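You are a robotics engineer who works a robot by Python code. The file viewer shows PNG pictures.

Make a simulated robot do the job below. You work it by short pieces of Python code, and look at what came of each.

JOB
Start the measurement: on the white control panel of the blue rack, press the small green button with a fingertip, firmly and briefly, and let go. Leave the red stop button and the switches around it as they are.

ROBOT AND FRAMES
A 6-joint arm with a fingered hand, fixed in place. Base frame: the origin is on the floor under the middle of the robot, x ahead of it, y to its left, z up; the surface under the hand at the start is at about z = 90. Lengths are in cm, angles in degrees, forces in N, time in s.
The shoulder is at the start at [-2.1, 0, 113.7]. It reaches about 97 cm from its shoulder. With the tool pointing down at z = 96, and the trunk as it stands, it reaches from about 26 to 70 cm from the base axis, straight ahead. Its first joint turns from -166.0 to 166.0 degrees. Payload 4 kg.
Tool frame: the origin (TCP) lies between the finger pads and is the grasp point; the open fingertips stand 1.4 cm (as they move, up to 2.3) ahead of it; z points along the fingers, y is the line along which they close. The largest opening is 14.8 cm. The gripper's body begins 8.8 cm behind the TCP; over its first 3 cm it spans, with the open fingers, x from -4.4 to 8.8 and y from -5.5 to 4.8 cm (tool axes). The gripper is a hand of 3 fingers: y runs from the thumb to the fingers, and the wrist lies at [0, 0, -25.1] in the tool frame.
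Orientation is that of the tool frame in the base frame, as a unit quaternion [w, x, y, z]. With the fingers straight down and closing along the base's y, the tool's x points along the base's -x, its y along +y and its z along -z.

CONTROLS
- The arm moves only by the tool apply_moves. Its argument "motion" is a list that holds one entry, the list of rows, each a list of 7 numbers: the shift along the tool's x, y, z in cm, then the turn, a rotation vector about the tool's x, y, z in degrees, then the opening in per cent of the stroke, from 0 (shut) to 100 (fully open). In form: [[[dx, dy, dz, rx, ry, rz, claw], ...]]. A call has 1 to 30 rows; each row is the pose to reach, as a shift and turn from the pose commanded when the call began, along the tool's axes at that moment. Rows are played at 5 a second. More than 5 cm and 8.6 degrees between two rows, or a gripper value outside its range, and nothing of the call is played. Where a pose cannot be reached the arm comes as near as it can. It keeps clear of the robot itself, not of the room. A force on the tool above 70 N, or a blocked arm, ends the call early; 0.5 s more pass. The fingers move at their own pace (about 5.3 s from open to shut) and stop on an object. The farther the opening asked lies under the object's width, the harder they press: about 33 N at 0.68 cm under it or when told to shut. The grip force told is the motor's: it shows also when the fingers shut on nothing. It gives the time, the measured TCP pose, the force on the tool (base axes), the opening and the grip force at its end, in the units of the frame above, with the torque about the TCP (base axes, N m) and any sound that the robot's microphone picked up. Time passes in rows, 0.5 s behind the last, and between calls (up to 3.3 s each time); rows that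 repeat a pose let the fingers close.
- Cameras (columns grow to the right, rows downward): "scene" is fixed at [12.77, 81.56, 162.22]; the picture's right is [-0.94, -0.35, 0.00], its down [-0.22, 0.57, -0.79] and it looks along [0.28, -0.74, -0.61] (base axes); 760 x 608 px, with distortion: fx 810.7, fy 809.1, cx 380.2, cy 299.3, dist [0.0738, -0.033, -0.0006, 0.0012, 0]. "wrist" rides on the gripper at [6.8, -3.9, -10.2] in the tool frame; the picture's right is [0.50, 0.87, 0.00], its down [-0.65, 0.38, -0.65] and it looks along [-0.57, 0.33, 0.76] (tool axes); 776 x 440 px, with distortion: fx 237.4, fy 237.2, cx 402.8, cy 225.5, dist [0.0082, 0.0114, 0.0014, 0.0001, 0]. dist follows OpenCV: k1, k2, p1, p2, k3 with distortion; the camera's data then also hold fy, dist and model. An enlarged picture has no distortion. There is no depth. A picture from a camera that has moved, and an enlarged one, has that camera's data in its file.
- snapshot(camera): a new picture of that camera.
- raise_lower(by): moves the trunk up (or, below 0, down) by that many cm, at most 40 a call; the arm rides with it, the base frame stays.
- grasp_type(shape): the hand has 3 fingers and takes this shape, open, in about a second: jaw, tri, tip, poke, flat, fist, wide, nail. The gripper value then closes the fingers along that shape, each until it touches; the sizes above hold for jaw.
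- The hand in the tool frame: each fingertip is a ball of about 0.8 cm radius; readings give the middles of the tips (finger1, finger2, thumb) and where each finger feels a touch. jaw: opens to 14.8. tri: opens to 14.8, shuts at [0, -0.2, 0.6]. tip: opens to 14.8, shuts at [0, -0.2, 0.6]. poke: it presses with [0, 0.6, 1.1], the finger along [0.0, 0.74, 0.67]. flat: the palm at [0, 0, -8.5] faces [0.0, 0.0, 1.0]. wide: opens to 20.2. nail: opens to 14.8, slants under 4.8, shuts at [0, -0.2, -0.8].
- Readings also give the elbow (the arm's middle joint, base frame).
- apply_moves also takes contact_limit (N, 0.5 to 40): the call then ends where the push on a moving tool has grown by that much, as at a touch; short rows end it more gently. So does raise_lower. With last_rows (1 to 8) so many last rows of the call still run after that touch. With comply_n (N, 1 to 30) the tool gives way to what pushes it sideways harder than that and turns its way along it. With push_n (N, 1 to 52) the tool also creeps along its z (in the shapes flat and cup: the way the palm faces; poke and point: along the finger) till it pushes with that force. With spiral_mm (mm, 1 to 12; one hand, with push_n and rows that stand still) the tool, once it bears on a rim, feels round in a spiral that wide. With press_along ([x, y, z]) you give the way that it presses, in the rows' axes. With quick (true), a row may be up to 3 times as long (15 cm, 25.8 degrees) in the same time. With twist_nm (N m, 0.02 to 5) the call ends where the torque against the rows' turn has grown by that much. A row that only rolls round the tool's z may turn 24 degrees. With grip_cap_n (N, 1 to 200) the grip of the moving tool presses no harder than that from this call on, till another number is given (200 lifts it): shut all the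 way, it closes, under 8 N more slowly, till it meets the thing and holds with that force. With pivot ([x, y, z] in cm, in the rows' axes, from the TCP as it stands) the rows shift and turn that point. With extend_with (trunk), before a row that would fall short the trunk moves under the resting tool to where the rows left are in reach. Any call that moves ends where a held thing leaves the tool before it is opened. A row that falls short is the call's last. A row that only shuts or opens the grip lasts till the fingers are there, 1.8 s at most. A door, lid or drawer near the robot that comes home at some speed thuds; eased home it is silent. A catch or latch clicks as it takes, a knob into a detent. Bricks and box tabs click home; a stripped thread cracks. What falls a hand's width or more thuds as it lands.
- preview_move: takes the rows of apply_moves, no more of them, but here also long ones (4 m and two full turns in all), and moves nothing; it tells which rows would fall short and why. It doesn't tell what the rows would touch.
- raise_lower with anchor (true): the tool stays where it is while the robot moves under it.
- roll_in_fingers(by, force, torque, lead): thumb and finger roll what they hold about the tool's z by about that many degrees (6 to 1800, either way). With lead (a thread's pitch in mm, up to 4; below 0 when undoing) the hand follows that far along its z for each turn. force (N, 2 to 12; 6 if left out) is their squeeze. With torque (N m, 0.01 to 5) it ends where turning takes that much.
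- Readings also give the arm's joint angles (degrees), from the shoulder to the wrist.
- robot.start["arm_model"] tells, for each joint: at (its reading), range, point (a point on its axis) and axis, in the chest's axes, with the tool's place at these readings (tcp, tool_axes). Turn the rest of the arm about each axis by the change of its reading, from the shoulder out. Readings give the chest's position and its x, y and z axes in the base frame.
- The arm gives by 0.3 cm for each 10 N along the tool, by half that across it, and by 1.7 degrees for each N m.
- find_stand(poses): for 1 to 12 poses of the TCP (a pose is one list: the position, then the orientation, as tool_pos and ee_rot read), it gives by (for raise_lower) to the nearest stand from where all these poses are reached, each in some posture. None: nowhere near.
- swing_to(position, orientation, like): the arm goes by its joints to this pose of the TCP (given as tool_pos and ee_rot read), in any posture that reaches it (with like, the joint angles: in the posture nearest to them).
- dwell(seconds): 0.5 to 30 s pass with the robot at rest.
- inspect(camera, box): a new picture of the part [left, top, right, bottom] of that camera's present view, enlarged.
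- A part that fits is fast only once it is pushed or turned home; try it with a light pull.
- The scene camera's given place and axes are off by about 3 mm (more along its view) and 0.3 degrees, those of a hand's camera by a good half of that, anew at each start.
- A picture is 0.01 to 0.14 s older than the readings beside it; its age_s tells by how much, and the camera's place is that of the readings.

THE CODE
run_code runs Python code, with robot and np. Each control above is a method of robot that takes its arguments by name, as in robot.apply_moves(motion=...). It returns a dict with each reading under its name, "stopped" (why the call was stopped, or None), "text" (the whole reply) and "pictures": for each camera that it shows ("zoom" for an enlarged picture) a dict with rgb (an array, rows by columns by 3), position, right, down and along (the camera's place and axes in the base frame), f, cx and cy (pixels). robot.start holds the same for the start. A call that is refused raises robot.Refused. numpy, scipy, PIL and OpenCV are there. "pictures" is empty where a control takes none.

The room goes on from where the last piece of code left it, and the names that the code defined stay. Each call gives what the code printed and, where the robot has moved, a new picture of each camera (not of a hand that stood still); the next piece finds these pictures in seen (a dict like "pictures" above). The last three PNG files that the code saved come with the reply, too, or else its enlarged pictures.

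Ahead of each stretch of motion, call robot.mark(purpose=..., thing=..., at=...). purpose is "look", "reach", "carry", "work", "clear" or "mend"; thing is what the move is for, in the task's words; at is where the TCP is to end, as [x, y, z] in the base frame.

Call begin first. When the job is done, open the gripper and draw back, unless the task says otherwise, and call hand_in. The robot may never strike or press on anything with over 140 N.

Request:
begin()

```text
The code runs in /workdir/runs/start0.
clock: 0.0
tool_pos: [49.64, -5.17, 118.94]
ee_rot: [0.001, 0.001, 1.0, 0.001]
wrist_force: [0.4, -1.1, -0.2]
ft_torque: [0.02, 0.01, 0.02]
finger_gap: 14.8
finger_force: 0.0
shape: jaw
fingertips: [[7.16, 4.1, 0.6], [-7.01, 4.2, 0.66], [0.03, -8.19, 0.6]]
joint angles: [6.3, 14.7, 0.0, 79.8, 0.8, 78.6, -96.4]
elbow: [15.03, -1.36, 147.13]
trunk travel left (down, up): [-28.5, 3.1]
chest position: [-5.13, 0.05, 114.09]
chest axes: [[0.9928, 0.0, -0.1199], [0.0, 1.0, 0.0], [0.1199, 0.0, 0.9928]]
at 0 s; pictures: scene, wrist
```

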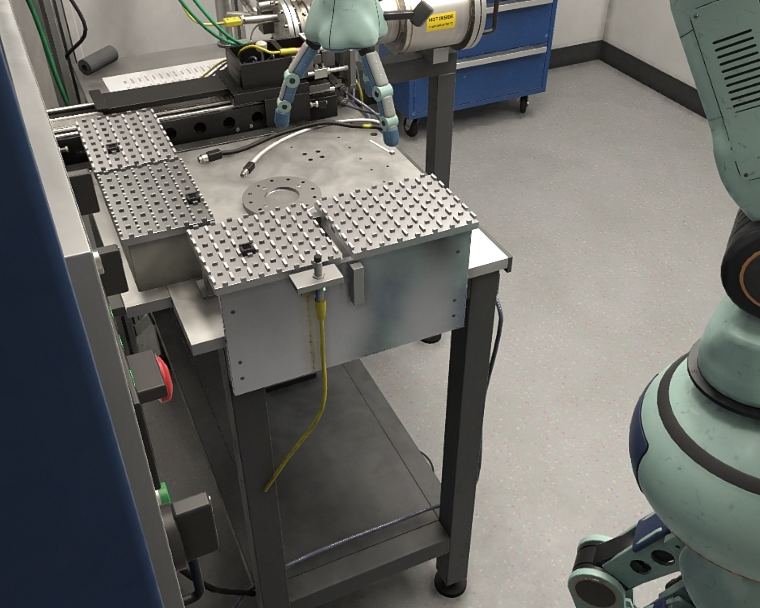

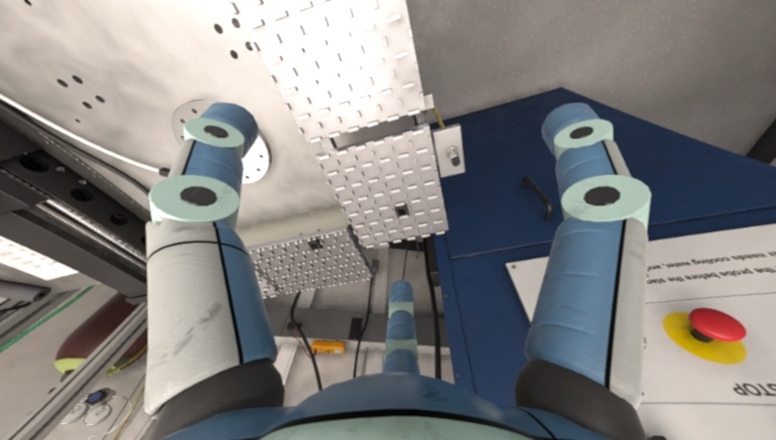

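```python
import numpy as np, cv2
from PIL import Image
s=robot.start
print(s.keys())
for k,p in s['pictures'].items():
    print(k,{a:(b if a!='rgb' else b.shape) for a,b in p.items()})
print(s['arm_model'])
r=robot.inspect(camera='scene',box=[0,150,300,608])
Image.fromarray(r['pictures']['zoom']['rgb']).save('a.png')
r2=robot.inspect(camera='wrist',box=[476,190,776,440])
Image.fromarray(r2['pictures']['zoom']['rgb']).save('b.png')
print(r['text'])
```

```text
dict_keys(['stopped', 'text', 'clock', 'tool_pos', 'ee_rot', 'wrist_force', 'ft_torque', 'finger_gap', 'finger_force', 'shape', 'fingertips', 'joint angles', 'elbow', 'trunk travel left (down, up)', 'chest position', 'chest axes', 'pictures', 'arm_model'])
scene {'position': array([ 12.77,  81.56, 162.22]), 'right': array([-0.9359, -0.3523,  0.    ]), 'down': array([-0.2155,  0.5723, -0.7912]), 'along': array([ 0.2788, -0.7405, -0.6115]), 'f': 810.7, 'cx': 380.2, 'cy': 299.3, 'fy': 809.1, 'dist': array([ 0.0738, -0.033 , -0.0006,  0.0012,  0.    ]), 'model': 'radial', 'age_s': 0.106, 'rgb': (608, 760, 3)}
wrist {'position': array([ 42.81,  -9.05, 129.2 ]), 'right': array([-5.022e-01,  8.647e-01, -7.000e-04]), 'down': array([0.6534, 0.38  , 0.6547]), 'along': array([ 0.5664,  0.3284, -0.756 ]), 'f': 237.4, 'cx': 402.8, 'cy': 225.5, 'fy': 237.2, 'dist': array([0.0082, 0.0114, 0.0014, 0.0001, 0.    ]), 'model': 'radial', 'age_s': 0.022, 'rgb': (440, 776, 3)}
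{'at': [6.3, 14.72, 0.0, 79.83, 0.78, 78.56, -96.41], 'range': [[-164.0, 164.0], [-84.0, 118.0], [0.0, 0.0], [2.0, 147.0], [-164.0, 164.0], [-115.0, 115.0], [-172.0, 172.0]], 'point': [[3.0, 0.0, -16.75], [3.0, 0.0, 0.0], [5.84, -0.31, 10.86], [16.11, -1.45, 35.24], [27.37, -2.69, 38.16], [50.66, -5.26, 36.29], [51.5, -5.26, 29.34]], 'axis': [[0.0, 0.0, -1.0], [0.1097, 0.994, 0.0], [0.0, 0.0, 0.0], [0.1097, 0.994, 0.0], [0.9908, -0.1093, -0.0793], [0.1107, 0.9938, 0.0135], [0.1207, 0.0, -0.9927]], 'slides': [False, False, False, False, False, False, False], 'tcp': [53.68, -5.26, 11.41], 'tool_axes': [[-0.9927, 0.0, -0.1207], [0.0, 1.0, 0.0], [0.1207, 0.0, -0.9927]]}
1.33 times; it has an f, cx and cy of its own
at 0 s; pictures: a.png, b.png
```

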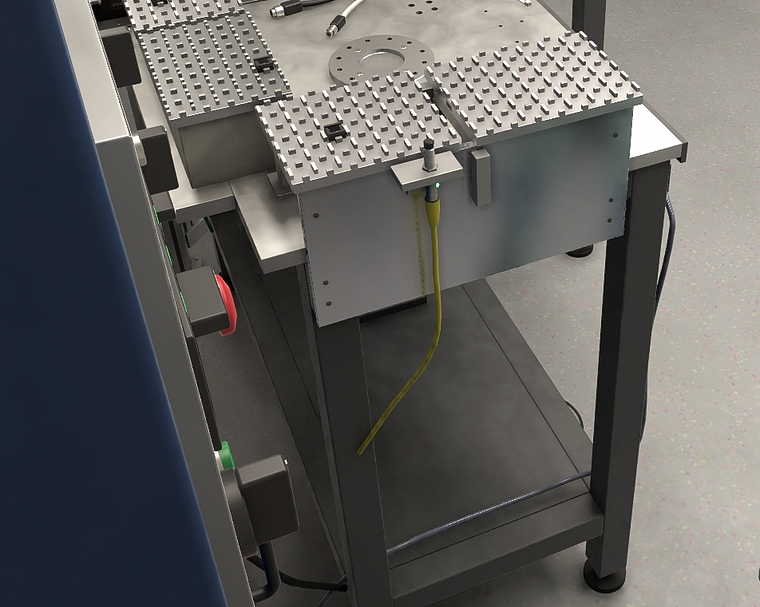

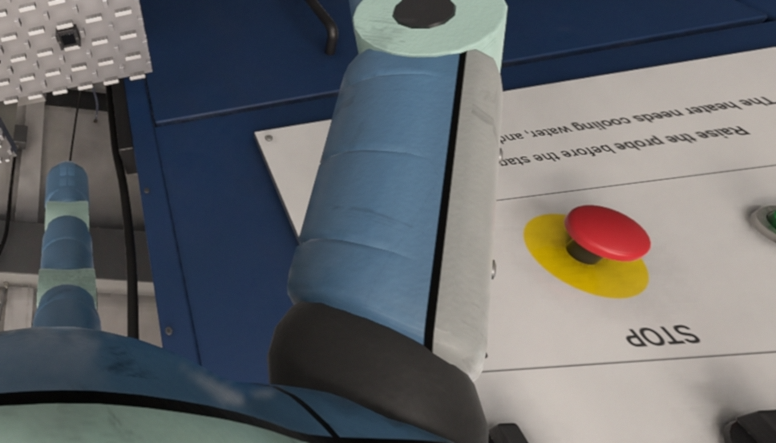

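```python
def ray(p,u,v):
    K=np.array([[p['f'],0,p['cx']],[0,p.get('fy',p['f']),p['cy']],[0,0,1]])
    d=np.array(p.get('dist',np.zeros(5)),float)
    xy=cv2.undistortPoints(np.array([[[u,v]]],float),K,d)[0,0]
    r=xy[0]*np.array(p['right'])+xy[1]*np.array(p['down'])+np.array(p['along'])
    return np.array(p['position'],float),r/np.linalg.norm(r)
def tri(*rays):
    A=np.zeros((3,3));b=np.zeros(3)
    for o,d in rays:
        M=np.eye(3)-np.outer(d,d);A+=M;b+=M@o
    x=np.linalg.solve(A,b)
    return x,[round(float(np.linalg.norm(np.cross(x-o,d))),3) for o,d in rays]
def proj(p,X):
    X=np.array(X,float)-np.array(p['position'])
    c=np.array([X@p['right'],X@p['down'],X@p['along']])
    K=np.array([[p['f'],0,p['cx']],[0,p.get('fy',p['f']),p['cy']],[0,0,1]])
    return cv2.projectPoints(c[None],np.zeros(3),np.zeros(3),K,np.array(p.get('dist',np.zeros(5)),float))[0][0,0]
S0=s['pictures']['scene'];W0=s['pictures']['wrist']
print(tri(ray(S0,165,380),ray(W0,716,324)))
zs1=robot.inspect(camera='scene',box=[80,290,220,420])['pictures']['zoom']
zs2=robot.inspect(camera='scene',box=[110,450,250,600])['pictures']['zoom']
zw1=robot.inspect(camera='wrist',box=[640,270,776,440])['pictures']['zoom']
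for n,z in zip('abc',(zs1,zs2,zw1)): Image.fromarray(z['rgb']).save(n+'.png')
```

```text
(array([ 48.65029618,  39.78277214, 113.49668409]), [0.198, 0.198])
at 0 s; pictures: a.png, b.png, c.png
```

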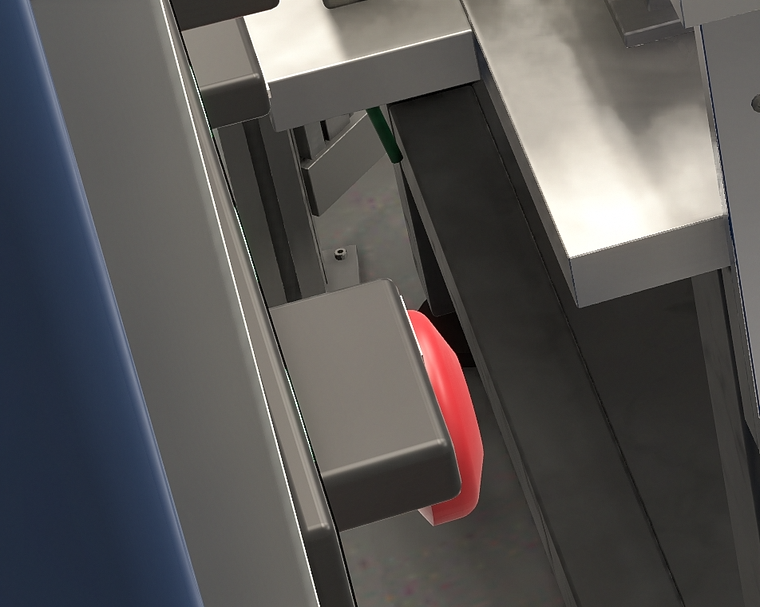

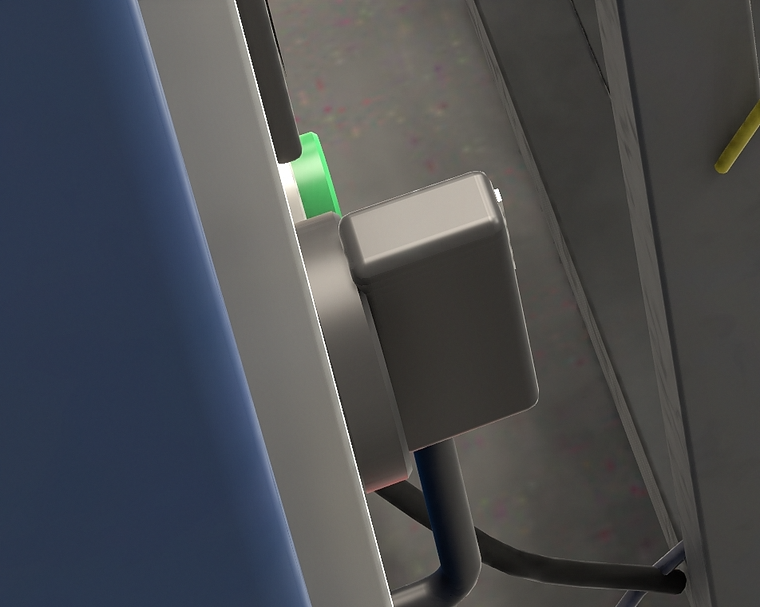

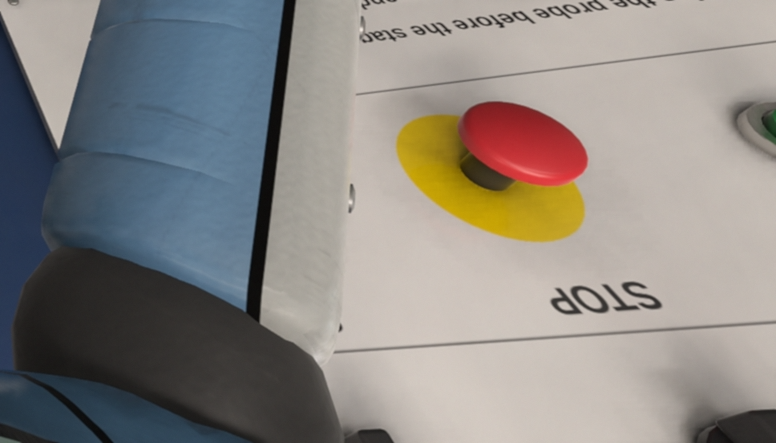

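```python
def hdir(p,a,b):
    o,d1=ray(p,*a);o,d2=ray(p,*b)
    n=np.cross(d1,d2);h=np.cross(n,[0,0,1]);h/=np.linalg.norm(h)
    return h if h[1]>0 else -h
zb=r2['pictures']['zoom']
for p,a,b in [(zw1,(357,94),(775,42)),(zw1,(335,352),(775,323)),(zb,(256,131),(775,49)),(zb,(158,123),(765,20)),(S0,(91,250),(25,50)),(S0,(64,256),(0,20))]:
    h=hdir(p,a,b);print(h,np.degrees(np.arctan2(h[1],h[0])))
print(tri(ray(zs1,450,415),ray(zw1,523,143)))
print(tri(ray(zs2,322,180),ray(zw1,790,125)))
```

```text
[-0.70930555  0.70490116 -0.        ] 135.1784406634313
[-0.71371786  0.7004333  -0.        ] 135.5382218183352
[-0.70423895  0.70996303 -0.        ] 134.76809254671215
[-0.7070093   0.70720424 -0.        ] 134.992102172936
[-0.71080878  0.7033853   0.        ] 135.30075769043233
[-0.70711832  0.70709524  0.        ] 135.0009350301694
(array([ 48.62610645,  39.72561683, 113.57587017]), [0.201, 0.201])
(array([ 41.72379953,  50.25775451, 113.19636534]), [0.005, 0.005])
at 0 s; pictures: none, as the robot has not moved
```

```python
n=np.array([1,1,0])/2**.5; h=np.array([-1,1,0])/2**.5; up=np.array([0,0,1.])
def rect(p,D,h0,h1,z0,z1,sc=15):
    hs=np.arange(h1,h0,-1/sc);zs=np.arange(z1,z0,-1/sc)
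    H,Z=np.meshgrid(hs,zs)
    X=D*n+H[...,None]*h+Z[...,None]*up-np.array(p['position'])
    c=np.stack([X@p['right'],X@p['down'],X@p['along']],-1)
    x=c[...,0]/c[...,2];y=c[...,1]/c[...,2]
    k1,k2,p1,p2,k3=p.get('dist',np.zeros(5))
    r2_=x*x+y*y;f=1+k1*r2_+k2*r2_**2+k3*r2_**3
    xd=x*f+2*p1*x*y+p2*(r2_+2*x*x);yd=y*f+p1*(r2_+2*y*y)+2*p2*x*y
    u=p['f']*xd+p['cx'];v=p.get('fy',p['f'])*yd+p['cy']
    u[c[...,2]<=0]=-1
    return cv2.remap(p['rgb'],u.astype('f4'),v.astype('f4'),cv2.INTER_CUBIC)
Image.fromarray(rect(W0,66,-35,25,90,135)).save('a.png')
G=np.array([41.72,50.26,113.2]);print(G@n,G@h)
print(np.array([48.63,39.73,113.58])@np.array([n,h]).T)
z=robot.inspect(camera='scene',box=[0,100,200,330])['pictures']['zoom'];Image.fromarray(z['rgb']).save('b.png')
```

```text
65.03968173353863 6.038691911333115
[62.47995519 -6.29325035]
at 0 s; pictures: a.png, b.png
```

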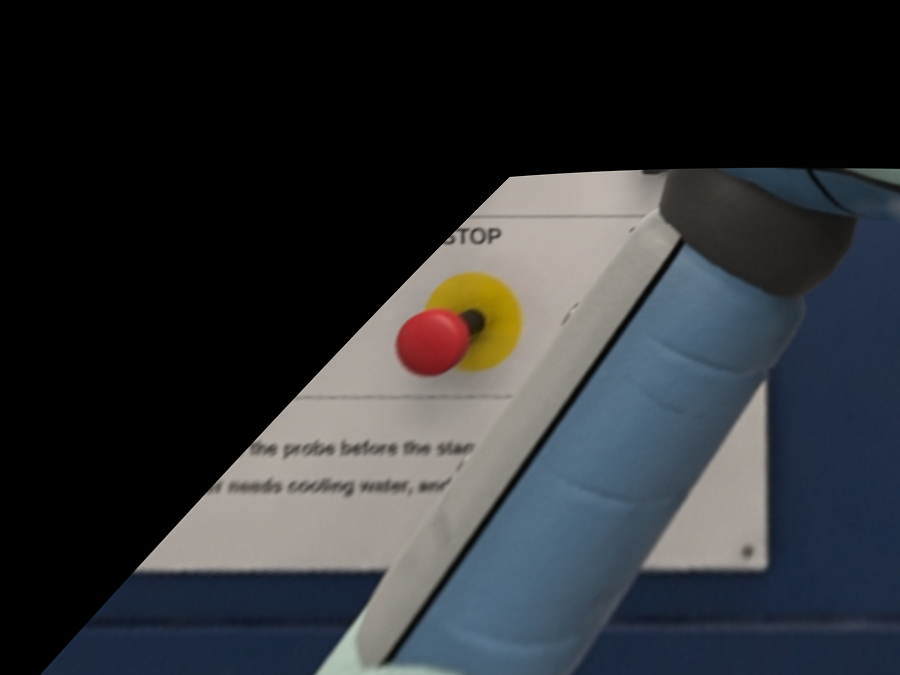

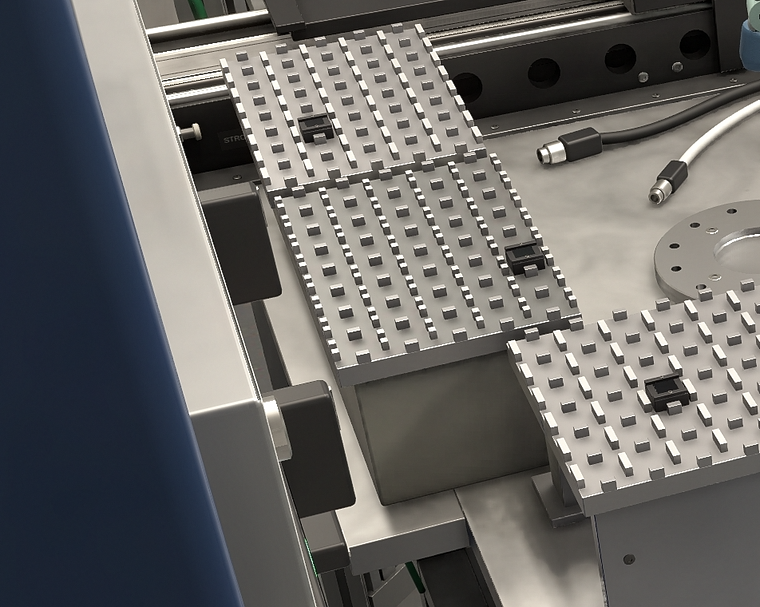

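```python
robot.mark(purpose='reach',thing='small green button',at=list(np.round(G-12*n,1)))
r=robot.grasp_type(shape='poke');print(r['text'])
z=robot.inspect(camera='scene',box=[240,0,440,160])['pictures']['zoom'];Image.fromarray(z['rgb']).save('a.png')
```

```text
clock: 1.6
tool_pos: [49.64, -5.17, 118.94]
ee_rot: [0.001, 0.001, 1.0, 0.001]
wrist_force: [-0.6, 0.1, 0.1]
ft_torque: [0.01, 0.0, 0.0]
finger_gap: 0.0
finger_force: 0.1
shape: poke
fingertips: [[1.55, 0.79, -2.91], [-1.48, 0.94, -3.05], [-0.01, 0.49, 0.42]]
joint angles: [6.3, 14.7, 0.0, 79.8, 0.8, 78.6, -96.4]
elbow: [15.03, -1.36, 147.13]
trunk travel left (down, up): [-28.5, 3.1]
chest position: [-5.13, 0.05, 114.09]
chest axes: [[0.9928, 0.0, -0.1199], [0.0, 1.0, 0.0], [0.1199, 0.0, 0.9928]]
at 2 s; pictures: scene, wrist, a.png
```

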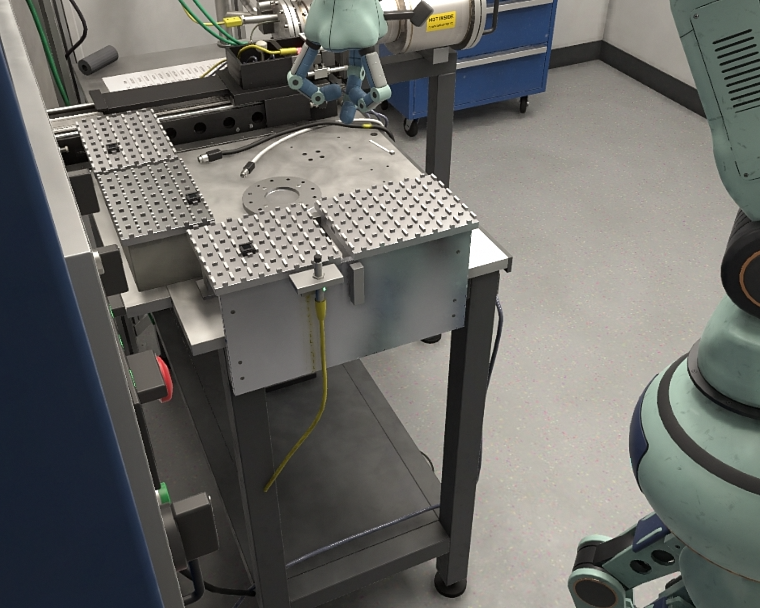

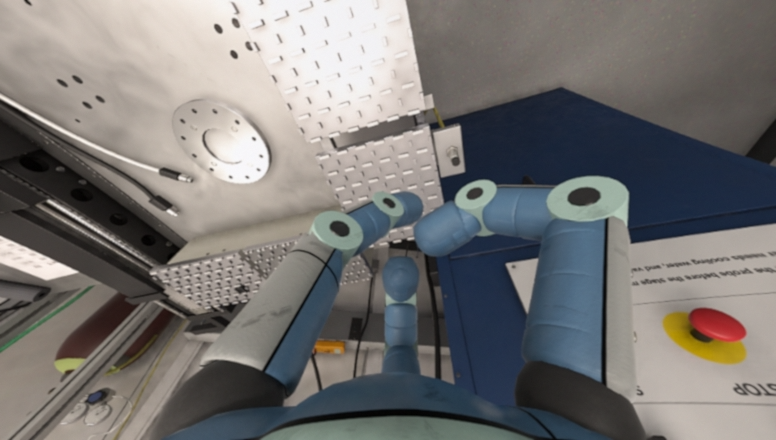

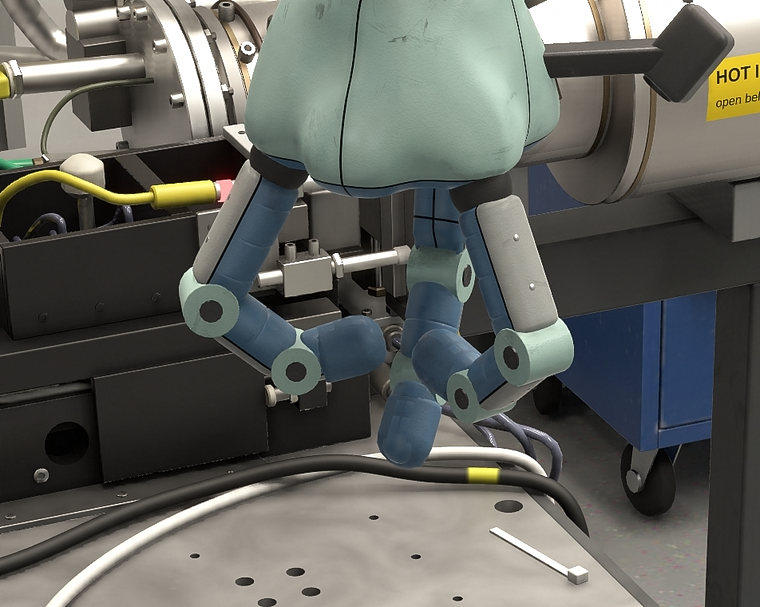

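```python
from scipy.spatial.transform import Rotation as R, Slerp
from scipy.optimize import least_squares
def Rq(q): return R.from_quat([q[1],q[2],q[3],q[0]])
def qR(r): q=r.as_quat();return [q[3],q[0],q[1],q[2]]
W1=seen['wrist'];P0=np.array(r['tool_pos']);R0=Rq(r['ee_rot'])
for a,b in [((462,398),(475,193)),((510,355),(585,196)),((467,275),(415,330))]:
    X,e=tri(ray(z,*a),ray(W1,*b));print(R0.inv().apply(X-P0).round(2),e)
am=s['arm_model']
def fk(q,rd):
    p=np.array(am['tcp'],float);Rm=R.from_matrix(np.array(am['tool_axes']).T)
    for i in range(6,-1,-1):
        ax=np.array(am['axis'][i],float)
        if not ax.any(): continue
        T=R.from_rotvec(ax/np.linalg.norm(ax)*np.radians(q[i]-am['at'][i]));c=np.array(am['point'][i])
        p=c+T.apply(p-c);Rm=T*Rm
    C=R.from_matrix(np.array(rd['chest axes']).T)
    return np.array(rd['chest position'])+C.apply(p),C*Rm
print(fk(am['at'],r)[0],qR(fk(am['at'],r)[1]))
def ik(P,Rt,q0,rd):
    def f(q):
        p,Rm=fk(q,rd);return np.r_[p-P,np.degrees((Rm*Rt.inv()).as_rotvec()),q[2]]
    return least_squares(f,q0).x
def ori(tilt,yaw=45):
    nn=np.array([np.cos(np.radians(yaw)),np.sin(np.radians(yaw)),0]);t=np.radians(tilt)
    zz=np.cos(t)*nn-np.sin(t)*up;yy=np.sin(t)*nn+np.cos(t)*up
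    return R.from_matrix(np.array([np.cross(yy,zz),yy,zz]).T)
tipc=np.array([0,0.49,0.42])
G=65*n+6.0*h+113.6*up
for tilt in (15,20,25):
  for d in (14,10,1):
    Rt=ori(tilt);P=G-d*n-Rt.apply(tipc)
    print(tilt,d,P.round(1),ik(P,Rt,[-48,15,0,130,0,-35,-90],r).round(1))
```

```text
[ 3.    1.78 -1.73] [0.526, 0.526]
[ 5.42  3.35 -4.18] [0.684, 0.684]
[ 1.53  0.08 -6.13] [1.005, 1.005]
[ 49.53080185  -5.21       118.98154789] [np.float64(0.0004031050297023734), np.float64(0.0), np.float64(0.9999999187531643), np.float64(0.0)]
15 14 [ 31.4  39.9 113.2] [-55.5   6.7   0.  145.5  14.4 -52.8 -11.7]
15 10 [ 34.3  42.8 113.2] [-54.2  10.7  -0.  138.7  13.3 -49.9 -11.8]
15 1 [ 40.6  49.1 113.2] [-52.2  19.7   0.  122.4  12.1 -42.5 -12.5]
20 14 [ 31.4  39.9 113.3] [-55.7   3.7  -0.  143.6  17.4 -43.2 -14.7]
20 10 [ 34.3  42.7 113.3] [-54.4   8.1  -0.  136.8  16.3 -40.7 -14.7]
20 1 [ 40.6  49.1 113.3] [-52.4  17.8   0.  120.5  15.5 -34.  -15.7]
25 14 [ 31.4  39.9 113.3] [-55.8   1.4   0.  141.2  21.9 -34.  -19.2]
25 10 [ 34.2  42.7 113.3] [-54.5   6.1   0.  134.4  20.9 -31.8 -19.1]
25 1 [ 40.6  49.1 113.3] [-52.5  16.4  -0.  118.1  21.  -25.7 -21. ]
at 2 s; pictures: none, as the robot has not moved
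```

```python
RT=ori(18);PA=G-12*n-RT.apply(tipc)
q0=np.array(am['at']);q1=ik(PA,RT,[-48,15,0,130,0,-35,-15],r);print(q1.round(1))
N=24
def ease(t): return t*t*(3-2*t)
def rows_from(poses,Pc,Rc,claw=0):
    return [[*map(float,Rc.inv().apply(p-Pc)),*map(float,np.degrees((Rc.inv()*Rm).as_rotvec())),claw] for p,Rm in poses]
poses=[fk(q0+(q1-q0)*ease(i/N),r) for i in range(1,N+1)]
pp,rr=P0,R0
for p,Rm in poses:
    print(p.round(1),round(p@n,1),round(np.linalg.norm(p-pp),1),round(np.degrees((rr.inv()*Rm).magnitude()),1));pp,rr=p,Rm
rows=rows_from(poses,P0,R0)
print(robot.preview_move(motion=[rows])['text'])
```

```text
[-54.9   6.9  -0.  141.1  15.4 -45.7 -13.3]
[ 49.7  -4.9 118.8] 31.7 0.3 0.3
[ 50.1  -4.1 118.4] 32.5 1.0 1.1
[ 50.7  -2.7 117.7] 34.0 1.7 1.8
[ 51.5  -0.8 116.9] 35.8 2.2 2.5
[ 52.2   1.5 115.9] 38.0 2.7 3.0
[ 52.9   4.3 114.8] 40.5 3.1 3.6
[ 53.5   7.5 113.8] 43.1 3.4 4.1
[ 53.8  10.9 112.8] 45.7 3.6 4.5
[ 53.7  14.5 111.9] 48.2 3.7 4.9
[ 53.3  18.2 111.1] 50.6 3.8 5.2
[ 52.5  21.9 110.6] 52.6 3.8 5.5
[ 51.3  25.3 110.2] 54.2 3.7 5.7
[ 49.8  28.6 110. ] 55.4 3.6 5.8
[ 48.   31.4 109.9] 56.2 3.4 5.8
[ 46.   33.9 110.1] 56.6 3.2 5.7
[ 44.   36.  110.4] 56.5 3.0 5.5
[ 41.8  37.7 110.7] 56.2 2.7 5.2
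[ 39.8  38.9 111.2] 55.7 2.5 4.9
[ 37.9  39.9 111.7] 55.0 2.2 4.4
[ 36.2  40.5 112.2] 54.2 1.9 3.8
[ 34.8  40.9 112.6] 53.5 1.5 3.1
[ 33.7  41.2 113. ] 53.0 1.1 2.4
[ 33.1  41.3 113.2] 52.6 0.7 1.5
[ 32.8  41.3 113.3] 52.4 0.2 0.5
every row is in reach
fingertips at the last pose, as now bent (base frame): [[29.8, 40.4, 114.9], [32.0, 38.3, 115.0], [33.1, 41.6, 113.5]]
at 2 s; pictures: scene, wrist
```

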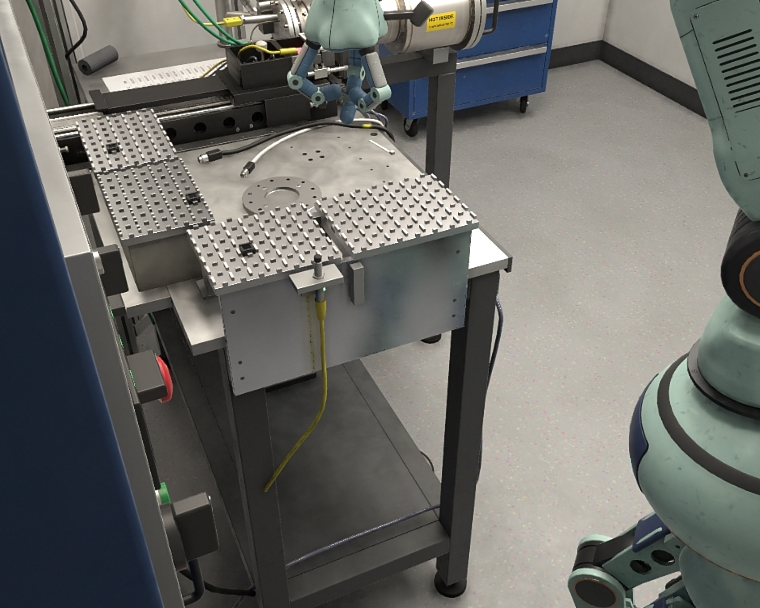

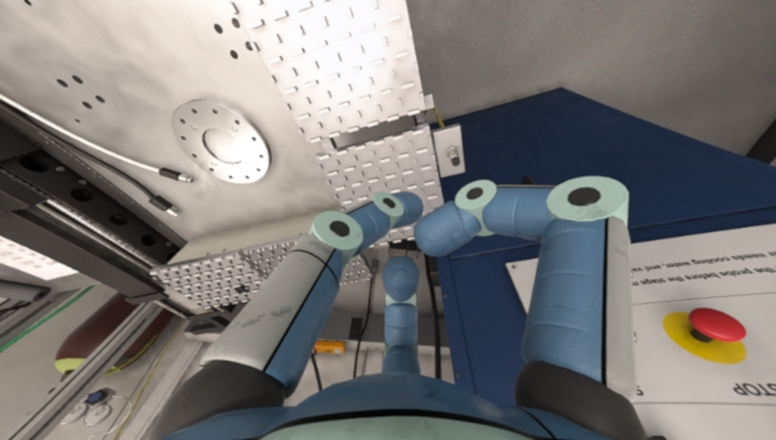

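```python
N=22;poses=[];q=q0.copy();pp,rr=P0,R0
for i in range(1,N+1):
    t=ease(i/N);Pt=P0+(PA-P0)*t;qw=q0+(q1-q0)*t
    def full(x): 
        qq=qw.copy();qq[[0,1,3]]=x;return qq
    q=full(least_squares(lambda x:fk(full(x),r)[0]-Pt,q[[0,1,3]]).x)
    p,Rm=fk(q,r);poses.append((p,Rm))
    print(p.round(1),round(p@n,1),round(np.linalg.norm(p-pp),1),round(np.degrees((rr.inv()*Rm).magnitude()),1),q.round(0));pp,rr=p,Rm
rows=rows_from(poses,P0,R0,100)
print(robot.preview_move(motion=[rows])['text'])
```

```text
[ 49.5  -4.9 118.9] 31.6 0.3 0.4 [  6.  14.  -0.  80.   1.  78. -96.]
[ 49.2  -4.1 118.8] 31.9 0.9 1.5 [  5.  13.  -0.  83.   1.  76. -94.]
[ 48.8  -2.8 118.7] 32.5 1.4 2.4 [  4.  11.  -0.  86.   2.  72. -92.]
[ 48.2  -1.1 118.4] 33.3 1.8 3.3 [  2.   8.  -0.  91.   2.  68. -89.]
[ 47.4   0.9 118.2] 34.2 2.2 4.1 [  0.   4.  -0.  96.   3.  62. -85.]
[ 46.6   3.3 117.9] 35.3 2.5 4.8 [ -2.   1.  -0. 102.   3.  56. -81.]
[ 45.6   6.  117.6] 36.5 2.8 5.4 [ -5.  -3.  -0. 108.   4.  49. -77.]
[ 44.6   8.8 117.2] 37.8 3.0 5.9 [ -9.  -6.  -0. 114.   5.  41. -71.]
[ 43.5  11.8 116.9] 39.1 3.2 6.2 [-13.  -9.  -0. 120.   6.  33. -66.]
[ 42.4  14.9 116.5] 40.5 3.3 6.4 [-17. -11.  -0. 125.   7.  25. -61.]
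[ 41.2  18.1 116.1] 41.9 3.4 6.5 [-22. -12.  -0. 129.   8.  16. -55.]
[ 40.1  21.2 115.7] 43.4 3.4 6.4 [-26. -12.  -0. 133.   9.   8. -49.]
[ 39.   24.4 115.3] 44.8 3.3 6.2 [-31. -12.  -0. 137.  10.  -0. -44.]
[ 37.9  27.4 115. ] 46.1 3.2 6.0 [-35. -10.  -0. 139.  11.  -8. -38.]
[ 36.9  30.2 114.6] 47.4 3.0 5.6 [-40.  -8.  -0. 140.  12. -16. -33.]
[ 35.9  32.8 114.3] 48.6 2.8 5.2 [-43.  -5.  -0. 141.  13. -23. -28.]
[ 35.1  35.2 114. ] 49.7 2.5 4.7 [-47.  -2.  -0. 142.  14. -29. -24.]
[ 34.3  37.3 113.8] 50.6 2.2 4.1 [-50.   1.  -0. 142.  14. -35. -21.]
[ 33.7  39.  113.6] 51.4 1.8 3.4 [-52.   3.  -0. 142.  15. -39. -18.]
[ 33.2  40.2 113.4] 52.0 1.4 2.6 [-54.   5.  -0. 141.  15. -43. -15.]
[ 32.9  41.1 113.3] 52.3 0.9 1.6 [-55.   6.  -0. 141.  15. -45. -14.]
[ 32.8  41.3 113.3] 52.4 0.3 0.6 [-55.   7.  -0. 141.  15. -46. -13.]
every row is in reach
fingertips at the last pose, as now bent (base frame): [[29.8, 40.4, 114.9], [32.0, 38.3, 115.0], [33.1, 41.6, 113.5]]
at 2 s; pictures: scene, wrist
```

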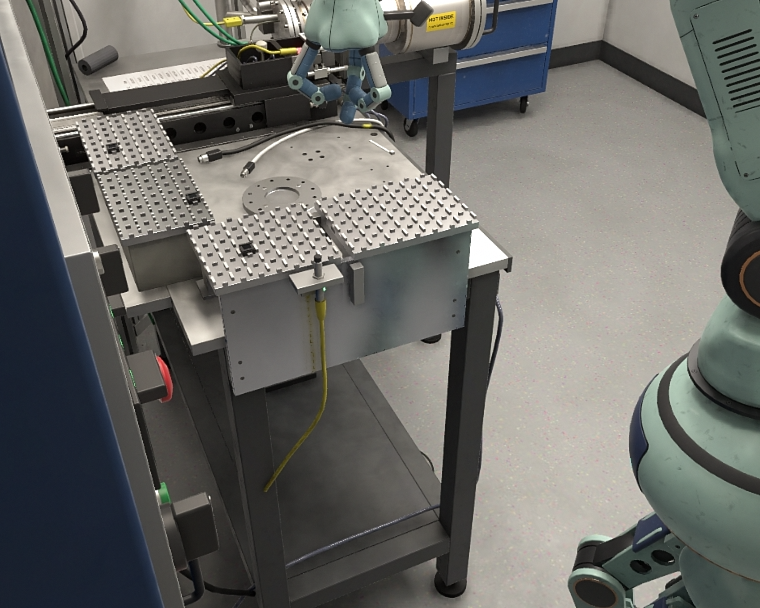

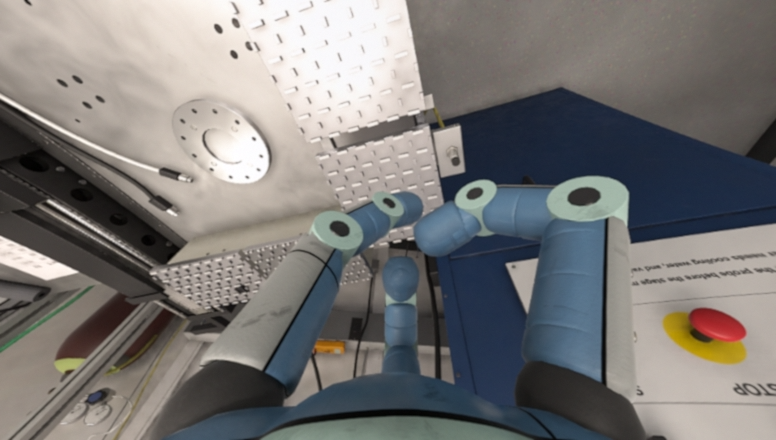

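```python
robot.mark(purpose='reach',thing='small green button',at=[float(v) for v in PA.round(1)])
rA=robot.apply_moves(motion=[rows]);print(rA['text'])
WA=rA['pictures']['wrist']
Image.fromarray(rect(WA,66,-30,32,92,142)).save('a.png')
```

```text
clock: 6.3
tool_pos: [32.58, 41.26, 113.2]
ee_rot: [0.225, 0.312, 0.748, 0.541]
wrist_force: [0.2, -0.6, -0.5]
ft_torque: [-0.01, 0.01, 0.01]
finger_gap: 0.0
finger_force: 0.2
shape: poke
fingertips: [[1.66, 0.98, -3.19], [-1.53, 0.98, -3.24], [-0.03, 0.01, 0.63]]
joint angles: [-55.4, 6.7, 0.0, 141.3, 16.4, -45.5, -13.9]
elbow: [7.01, 6.88, 149.62]
joints allow a turn about the tool's z of: [180.0, -160.0]
trunk travel left (down, up): [-28.5, 3.1]
chest position: [-5.13, 0.06, 114.09]
chest axes: [[0.9928, 0.0, -0.12], [0.0, 1.0, -0.0001], [0.12, 0.0001, 0.9928]]
Traceback (most recent call last):
  File "code9", line 4, in <module>
    WA=rA['pictures']['wrist']
       ~~~~~~~~~~~~~~^^^^^^^^^
KeyError: 'wrist'
at 6 s; pictures: scene, wrist
```

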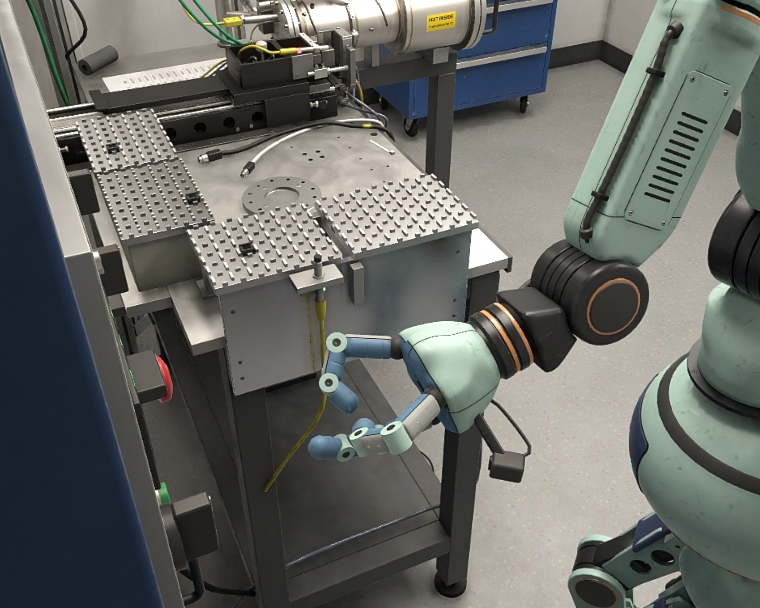

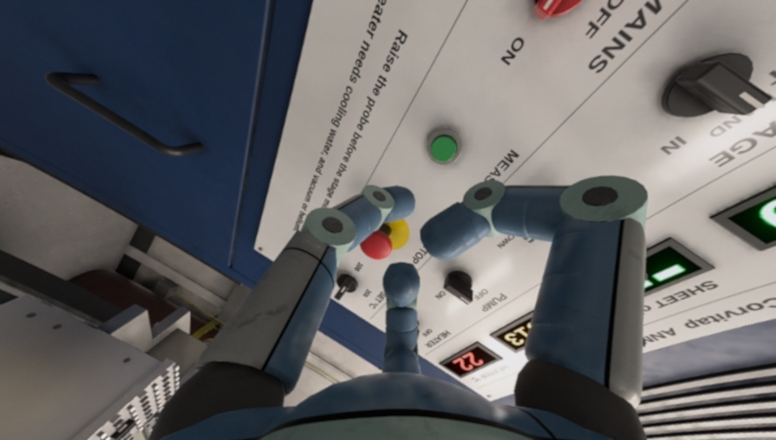

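```python
WA=seen['wrist'];SA=seen['scene']
Image.fromarray(rect(WA,66,-30,32,92,142)).save('a.png')
rz=robot.inspect(camera='wrist',box=[380,111,510,185]);zg=rz['pictures']['zoom'];Image.fromarray(zg['rgb']).save('b.png')
zs=robot.inspect(camera='scene',box=[140,380,380,572])['pictures']['zoom'];Image.fromarray(zs['rgb']).save('c.png')
print(rz.keys(),rz['text'])
print({a:b for a,b in zg.items() if a!='rgb'})
print({a:b for a,b in WA.items() if a!='rgb'})
```

```text
dict_keys(['stopped', 'text', '5.98 times; it has an f, cx and cy of its own', 'pictures']) 5.98 times; it has an f, cx and cy of its own
{'position': array([ 20.12,  38.39, 112.81]), 'right': array([-0.1587,  0.5477,  0.8215]), 'down': array([ 0.1061, -0.8178,  0.5656]), 'along': array([0.9816, 0.1768, 0.0717]), 'f': 1419.3, 'cx': 136.3, 'cy': 684.8, 'age_s': 0.038}
{'position': array([ 20.12,  38.39, 112.81]), 'right': array([-0.1587,  0.5477,  0.8215]), 'down': array([ 0.1061, -0.8178,  0.5656]), 'along': array([0.9816, 0.1768, 0.0717]), 'f': 237.4, 'cx': 402.8, 'cy': 225.5, 'fy': 237.2, 'dist': array([0.0082, 0.0114, 0.0014, 0.0001, 0.    ]), 'model': 'radial', 'age_s': 0.038}
at 6 s; pictures: a.png, b.png, c.png
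```

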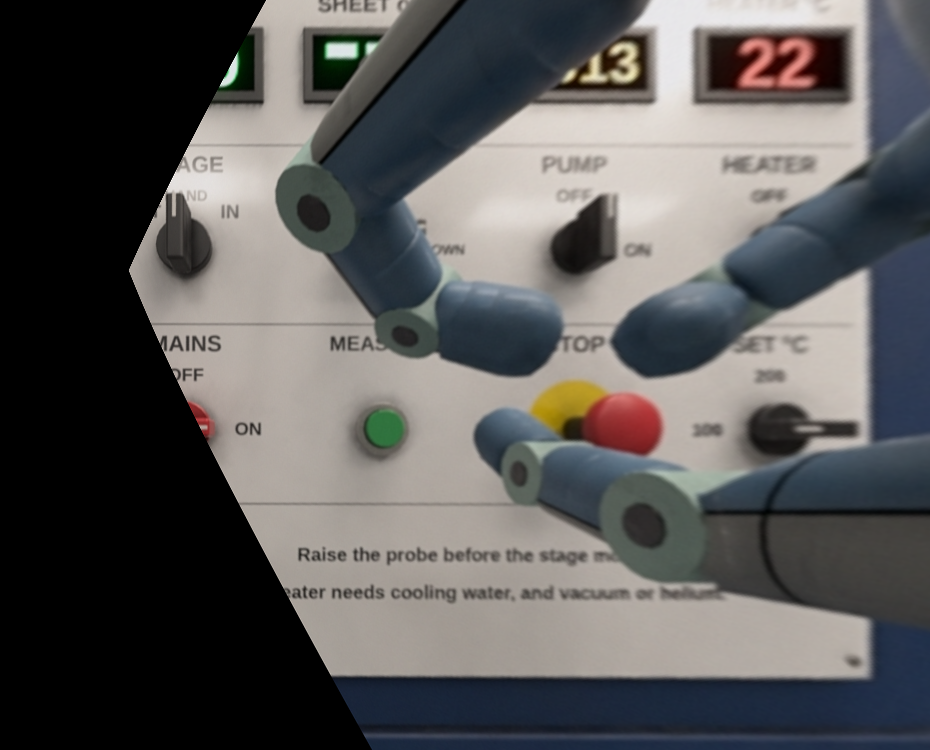

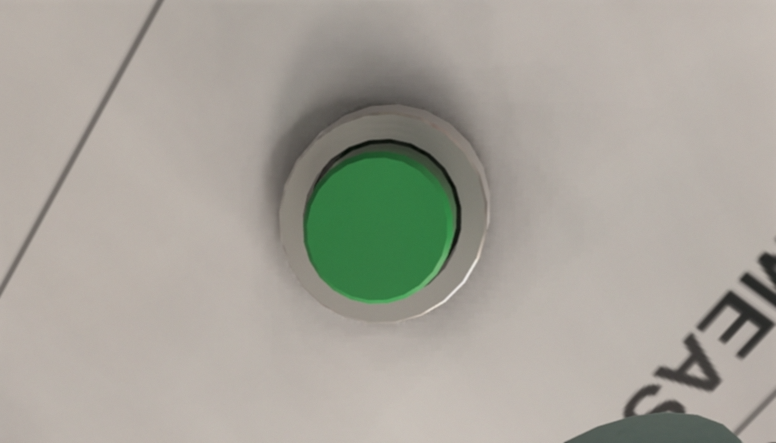

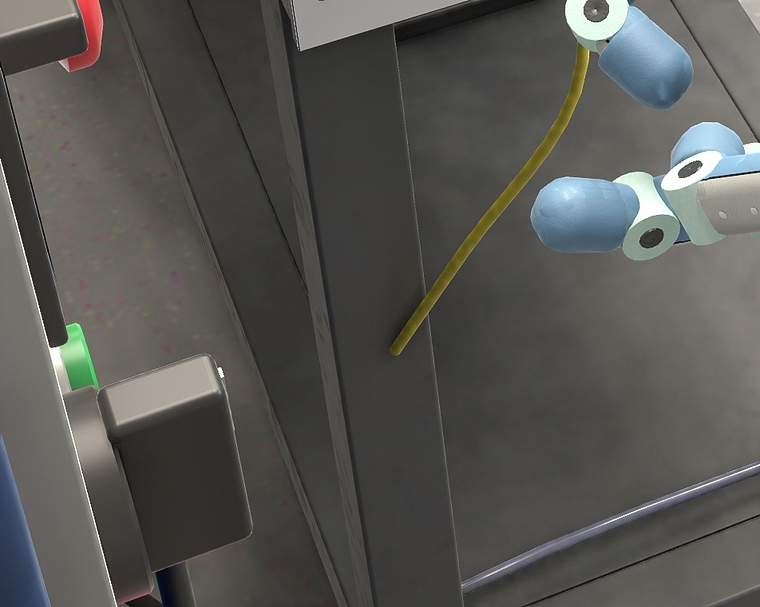

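```python
def onplane(p,u,v,D):
    o,d=ray(p,u,v);return o+d*(D-o@n)/(d@n)
def nhz(X): return np.array([X@n,X@h,X[2]]).round(2)
X,e=tri(ray(zg,378,228),ray(zs,91,358));print(nhz(X),e)
for uv in [(80,324),(98,386)]:
    o,d=ray(zs,*uv);t=(X-o)@d;print('face',nhz(o+t*d))
for uv in [(60,348),(70,388)]:
    o,d=ray(zs,*uv);t=(X-o)@d;print('bezel',nhz(o+t*d))
for uv in [(378,228),(306,230),(450,225),(378,154),(378,302)]: print(nhz(onplane(zg,*uv,64.9)))
Pc=np.array(rA['tool_pos']);Rc=Rq(rA['ee_rot']);tipc=np.array(rA['fingertips'][2])
T=Pc+Rc.apply(tipc);print('tip',nhz(T),proj(zs,T),proj(WA,T))
print('cam by reading',Pc+Rc.apply([6.8,-3.9,-10.2]),'cmd',PA+RT.apply([6.8,-3.9,-10.2]),PA,qR(RT))
print('red',nhz(tri(ray(WA,376,245),ray(zw1,523,143))[0]))
print('corner',nhz(tri(ray(WA,254,249),ray(W0,505,263))[0]))
```

```text
[ 64.91   6.54 113.58] [0.137, 0.137]
face [ 64.92   5.82 114.22]
face [ 64.9    6.95 113.23]
bezel [ 65.49   6.1  113.95]
bezel [ 65.52   6.82 113.32]
[ 64.9    6.65 113.49]
[ 64.9    5.95 112.55]
[ 64.9    7.35 114.39]
[ 64.9    7.57 112.81]
[ 64.9    5.69 114.2 ]
tip [ 52.81   6.11 113.01] [566.49949163 207.49423189] [401.18297048 204.18432001]
cam by reading [ 20.04570688  38.40825997 112.70092606] cmd [ 20.32450823  38.42644183 112.70662237] [ 32.84450041  41.32978179 113.26376944] [np.float64(0.2249356778408639), np.float64(0.30959740024909344), np.float64(0.7474342425568127), np.float64(0.5430427641049987)]
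red [ 62.63  -6.39 113.6 ]
corner [ 66.08 -26.03  96.98]
at 6 s; pictures: none, as the robot has not moved
```

```python
G=64.9*n+6.6*h+113.52*up
TB=G-1.85*n;dl=TB-T
N=10;poses=[]
for i in range(1,N+1):
    a=ease(i/N);b=ease(min(1,i/(N-2)))
    poses.append((Pc+a*(dl@n)*n+b*(dl-(dl@n)*n),Rc))
robot.mark(purpose='reach',thing='small green button',at=[float(v) for v in poses[-1][0].round(1)])
rB=robot.apply_moves(motion=[rows_from(poses,Pc,Rc,100)]);print(rB['text'])
Pc=np.array(rB['tool_pos']);Rc=Rq(rB['ee_rot']);tipc=np.array(rB['fingertips'][2]);T=Pc+Rc.apply(tipc);print(nhz(T))
zg2=robot.inspect(camera='wrist',box=[330,155,490,245])['pictures']['zoom'];Image.fromarray(zg2['rgb']).save('b.png')
zs3=robot.inspect(camera='scene',box=[120,430,270,550])['pictures']['zoom'];Image.fromarray(zs3['rgb']).save('c.png')
WB=robot.snapshot(camera='wrist')['pictures']['wrist'];Image.fromarray(rect(WB,66,-30,32,92,142)).save('a.png')
print(proj(zg2,G),proj(zg2,T),proj(zs3,G),proj(zs3,T))
```

```text
clock: 8.8
tool_pos: [39.53, 49.0, 113.76]
ee_rot: [0.225, 0.311, 0.748, 0.541]
wrist_force: [-0.3, 0.0, 0.0]
ft_torque: [-0.01, -0.01, 0.02]
finger_gap: 0.0
finger_force: 0.1
shape: poke
fingertips: [[1.66, 0.98, -3.19], [-1.53, 0.98, -3.24], [-0.03, 0.01, 0.63]]
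joint angles: [-53.7, 16.9, 0.0, 122.6, 16.6, -37.1, -16.0]
elbow: [10.58, 11.56, 147.21]
joints allow a turn about the tool's z of: [180.0, -150.0]
trunk travel left (down, up): [-28.5, 3.1]
chest position: [-5.14, 0.04, 114.09]
chest axes: [[0.9928, 0.0, -0.1199], [0.0, 1.0, 0.0001], [0.1199, -0.0001, 0.9928]]
[ 63.2    6.66 113.57]
[374.18711279 187.87092641] [343.13841789 243.67291602] [247.73124346 334.30920984] [362.02629582 297.34426599]
at 9 s; pictures: scene, wrist, b.png, c.png, a.png
```

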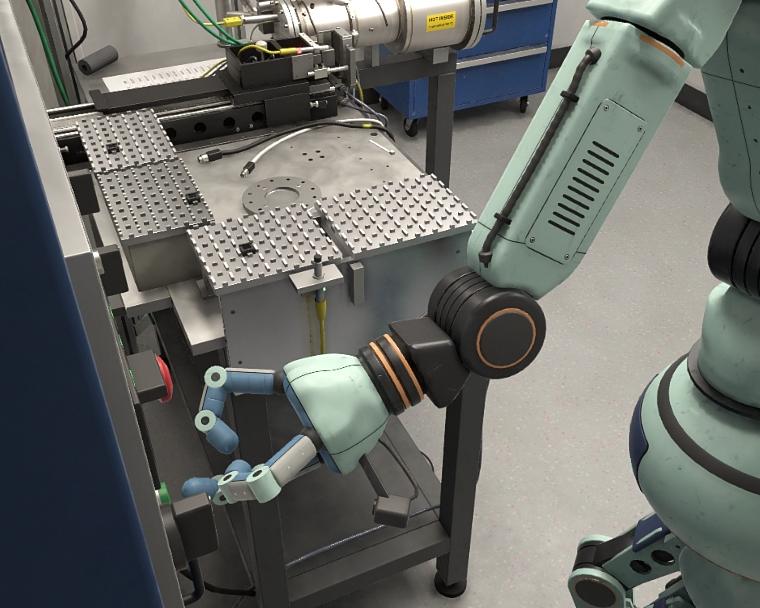

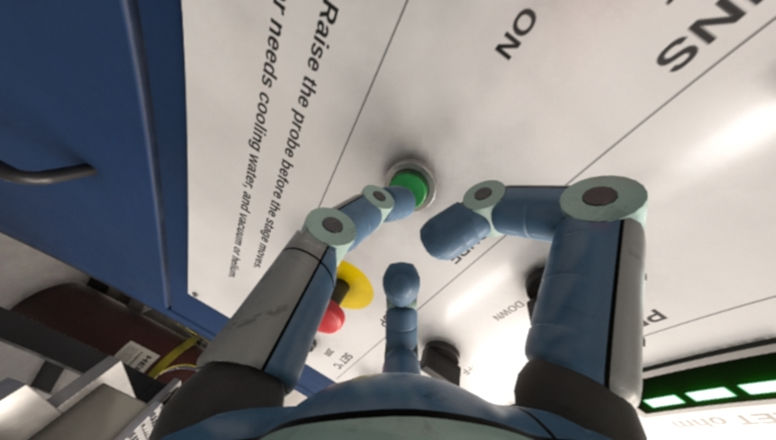

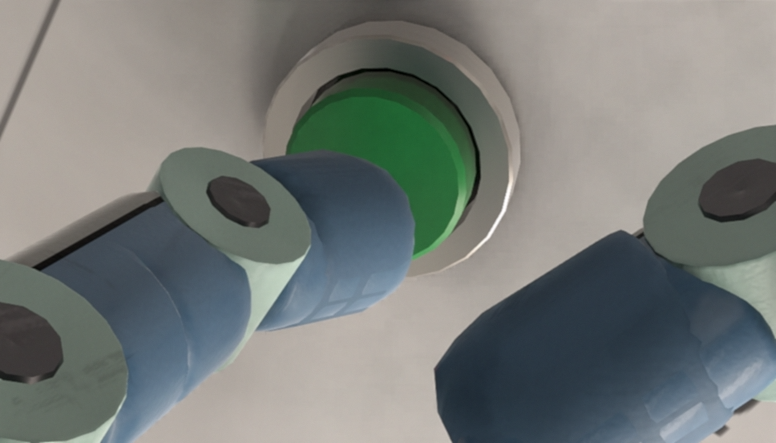

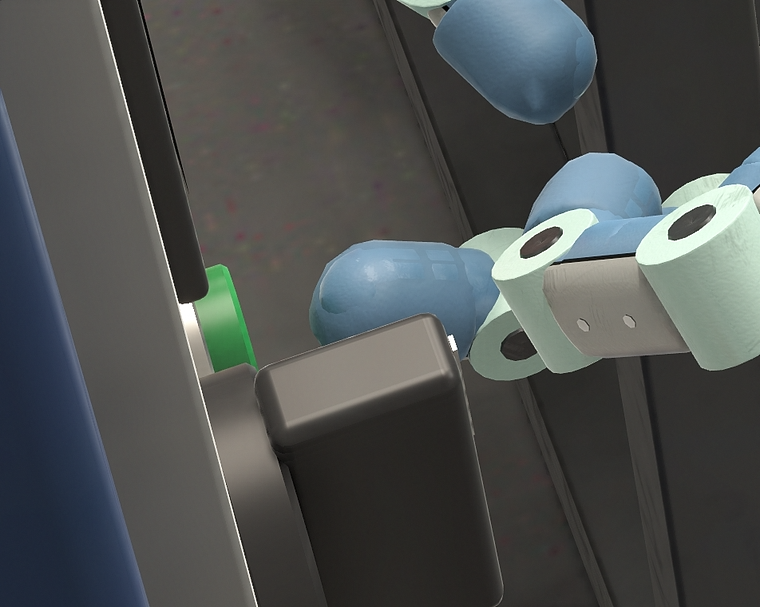

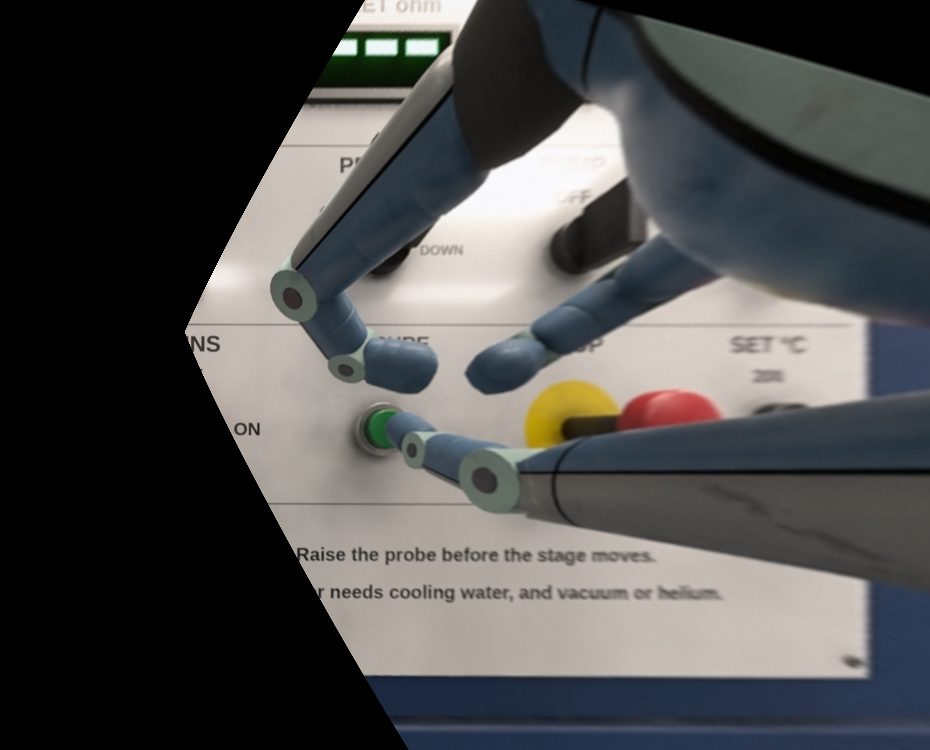

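```python
ds=[0.3,0.6,0.85,1.05,1.25,1.45,1.65,1.85,2.05,2.25]+[1.7,0.8,0.0]
robot.mark(purpose='work',thing='small green button',at=[float(v) for v in (Pc+1.4*n).round(1)])
rC=robot.apply_moves(motion=[rows_from([(Pc+d*n,Rc) for d in ds],Pc,Rc,100)],contact_limit=12,last_rows=3);print(rC['stopped']);print(rC['text'])
Pc=np.array(rC['tool_pos']);Rc=Rq(rC['ee_rot']);tipc=np.array(rC['fingertips'][2]);T=Pc+Rc.apply(tipc);print(nhz(T))
WC=robot.snapshot(camera='wrist')['pictures']['wrist'];Image.fromarray(rect(WC,66,-30,32,92,142)).save('a.png')
```

```text
None
clock: 12.1
tool_pos: [38.94, 48.2, 113.79]
ee_rot: [0.224, 0.31, 0.747, 0.544]
wrist_force: [0.3, 0.4, 0.4]
ft_torque: [-0.03, -0.02, 0.01]
finger_gap: 0.0
finger_force: 0.0
shape: poke
fingertips: [[1.66, 0.98, -3.19], [-1.53, 0.98, -3.24], [-0.03, 0.01, 0.63]]
joint angles: [-53.7, 16.2, 0.0, 124.5, 15.7, -38.6, -15.0]
elbow: [10.43, 11.4, 147.13]
joints allow a turn about the tool's z of: [180.0, -150.0]
a touch in row 10; it went on from row 11
trunk travel left (down, up): [-28.5, 3.1]
chest position: [-5.15, 0.04, 114.09]
chest axes: [[0.9928, 0.0, -0.1198], [0.0, 1.0, 0.0001], [0.1198, -0.0001, 0.9928]]
heard: click
[ 62.22   6.52 113.61]
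at 12 s; pictures: scene, wrist, a.png
```

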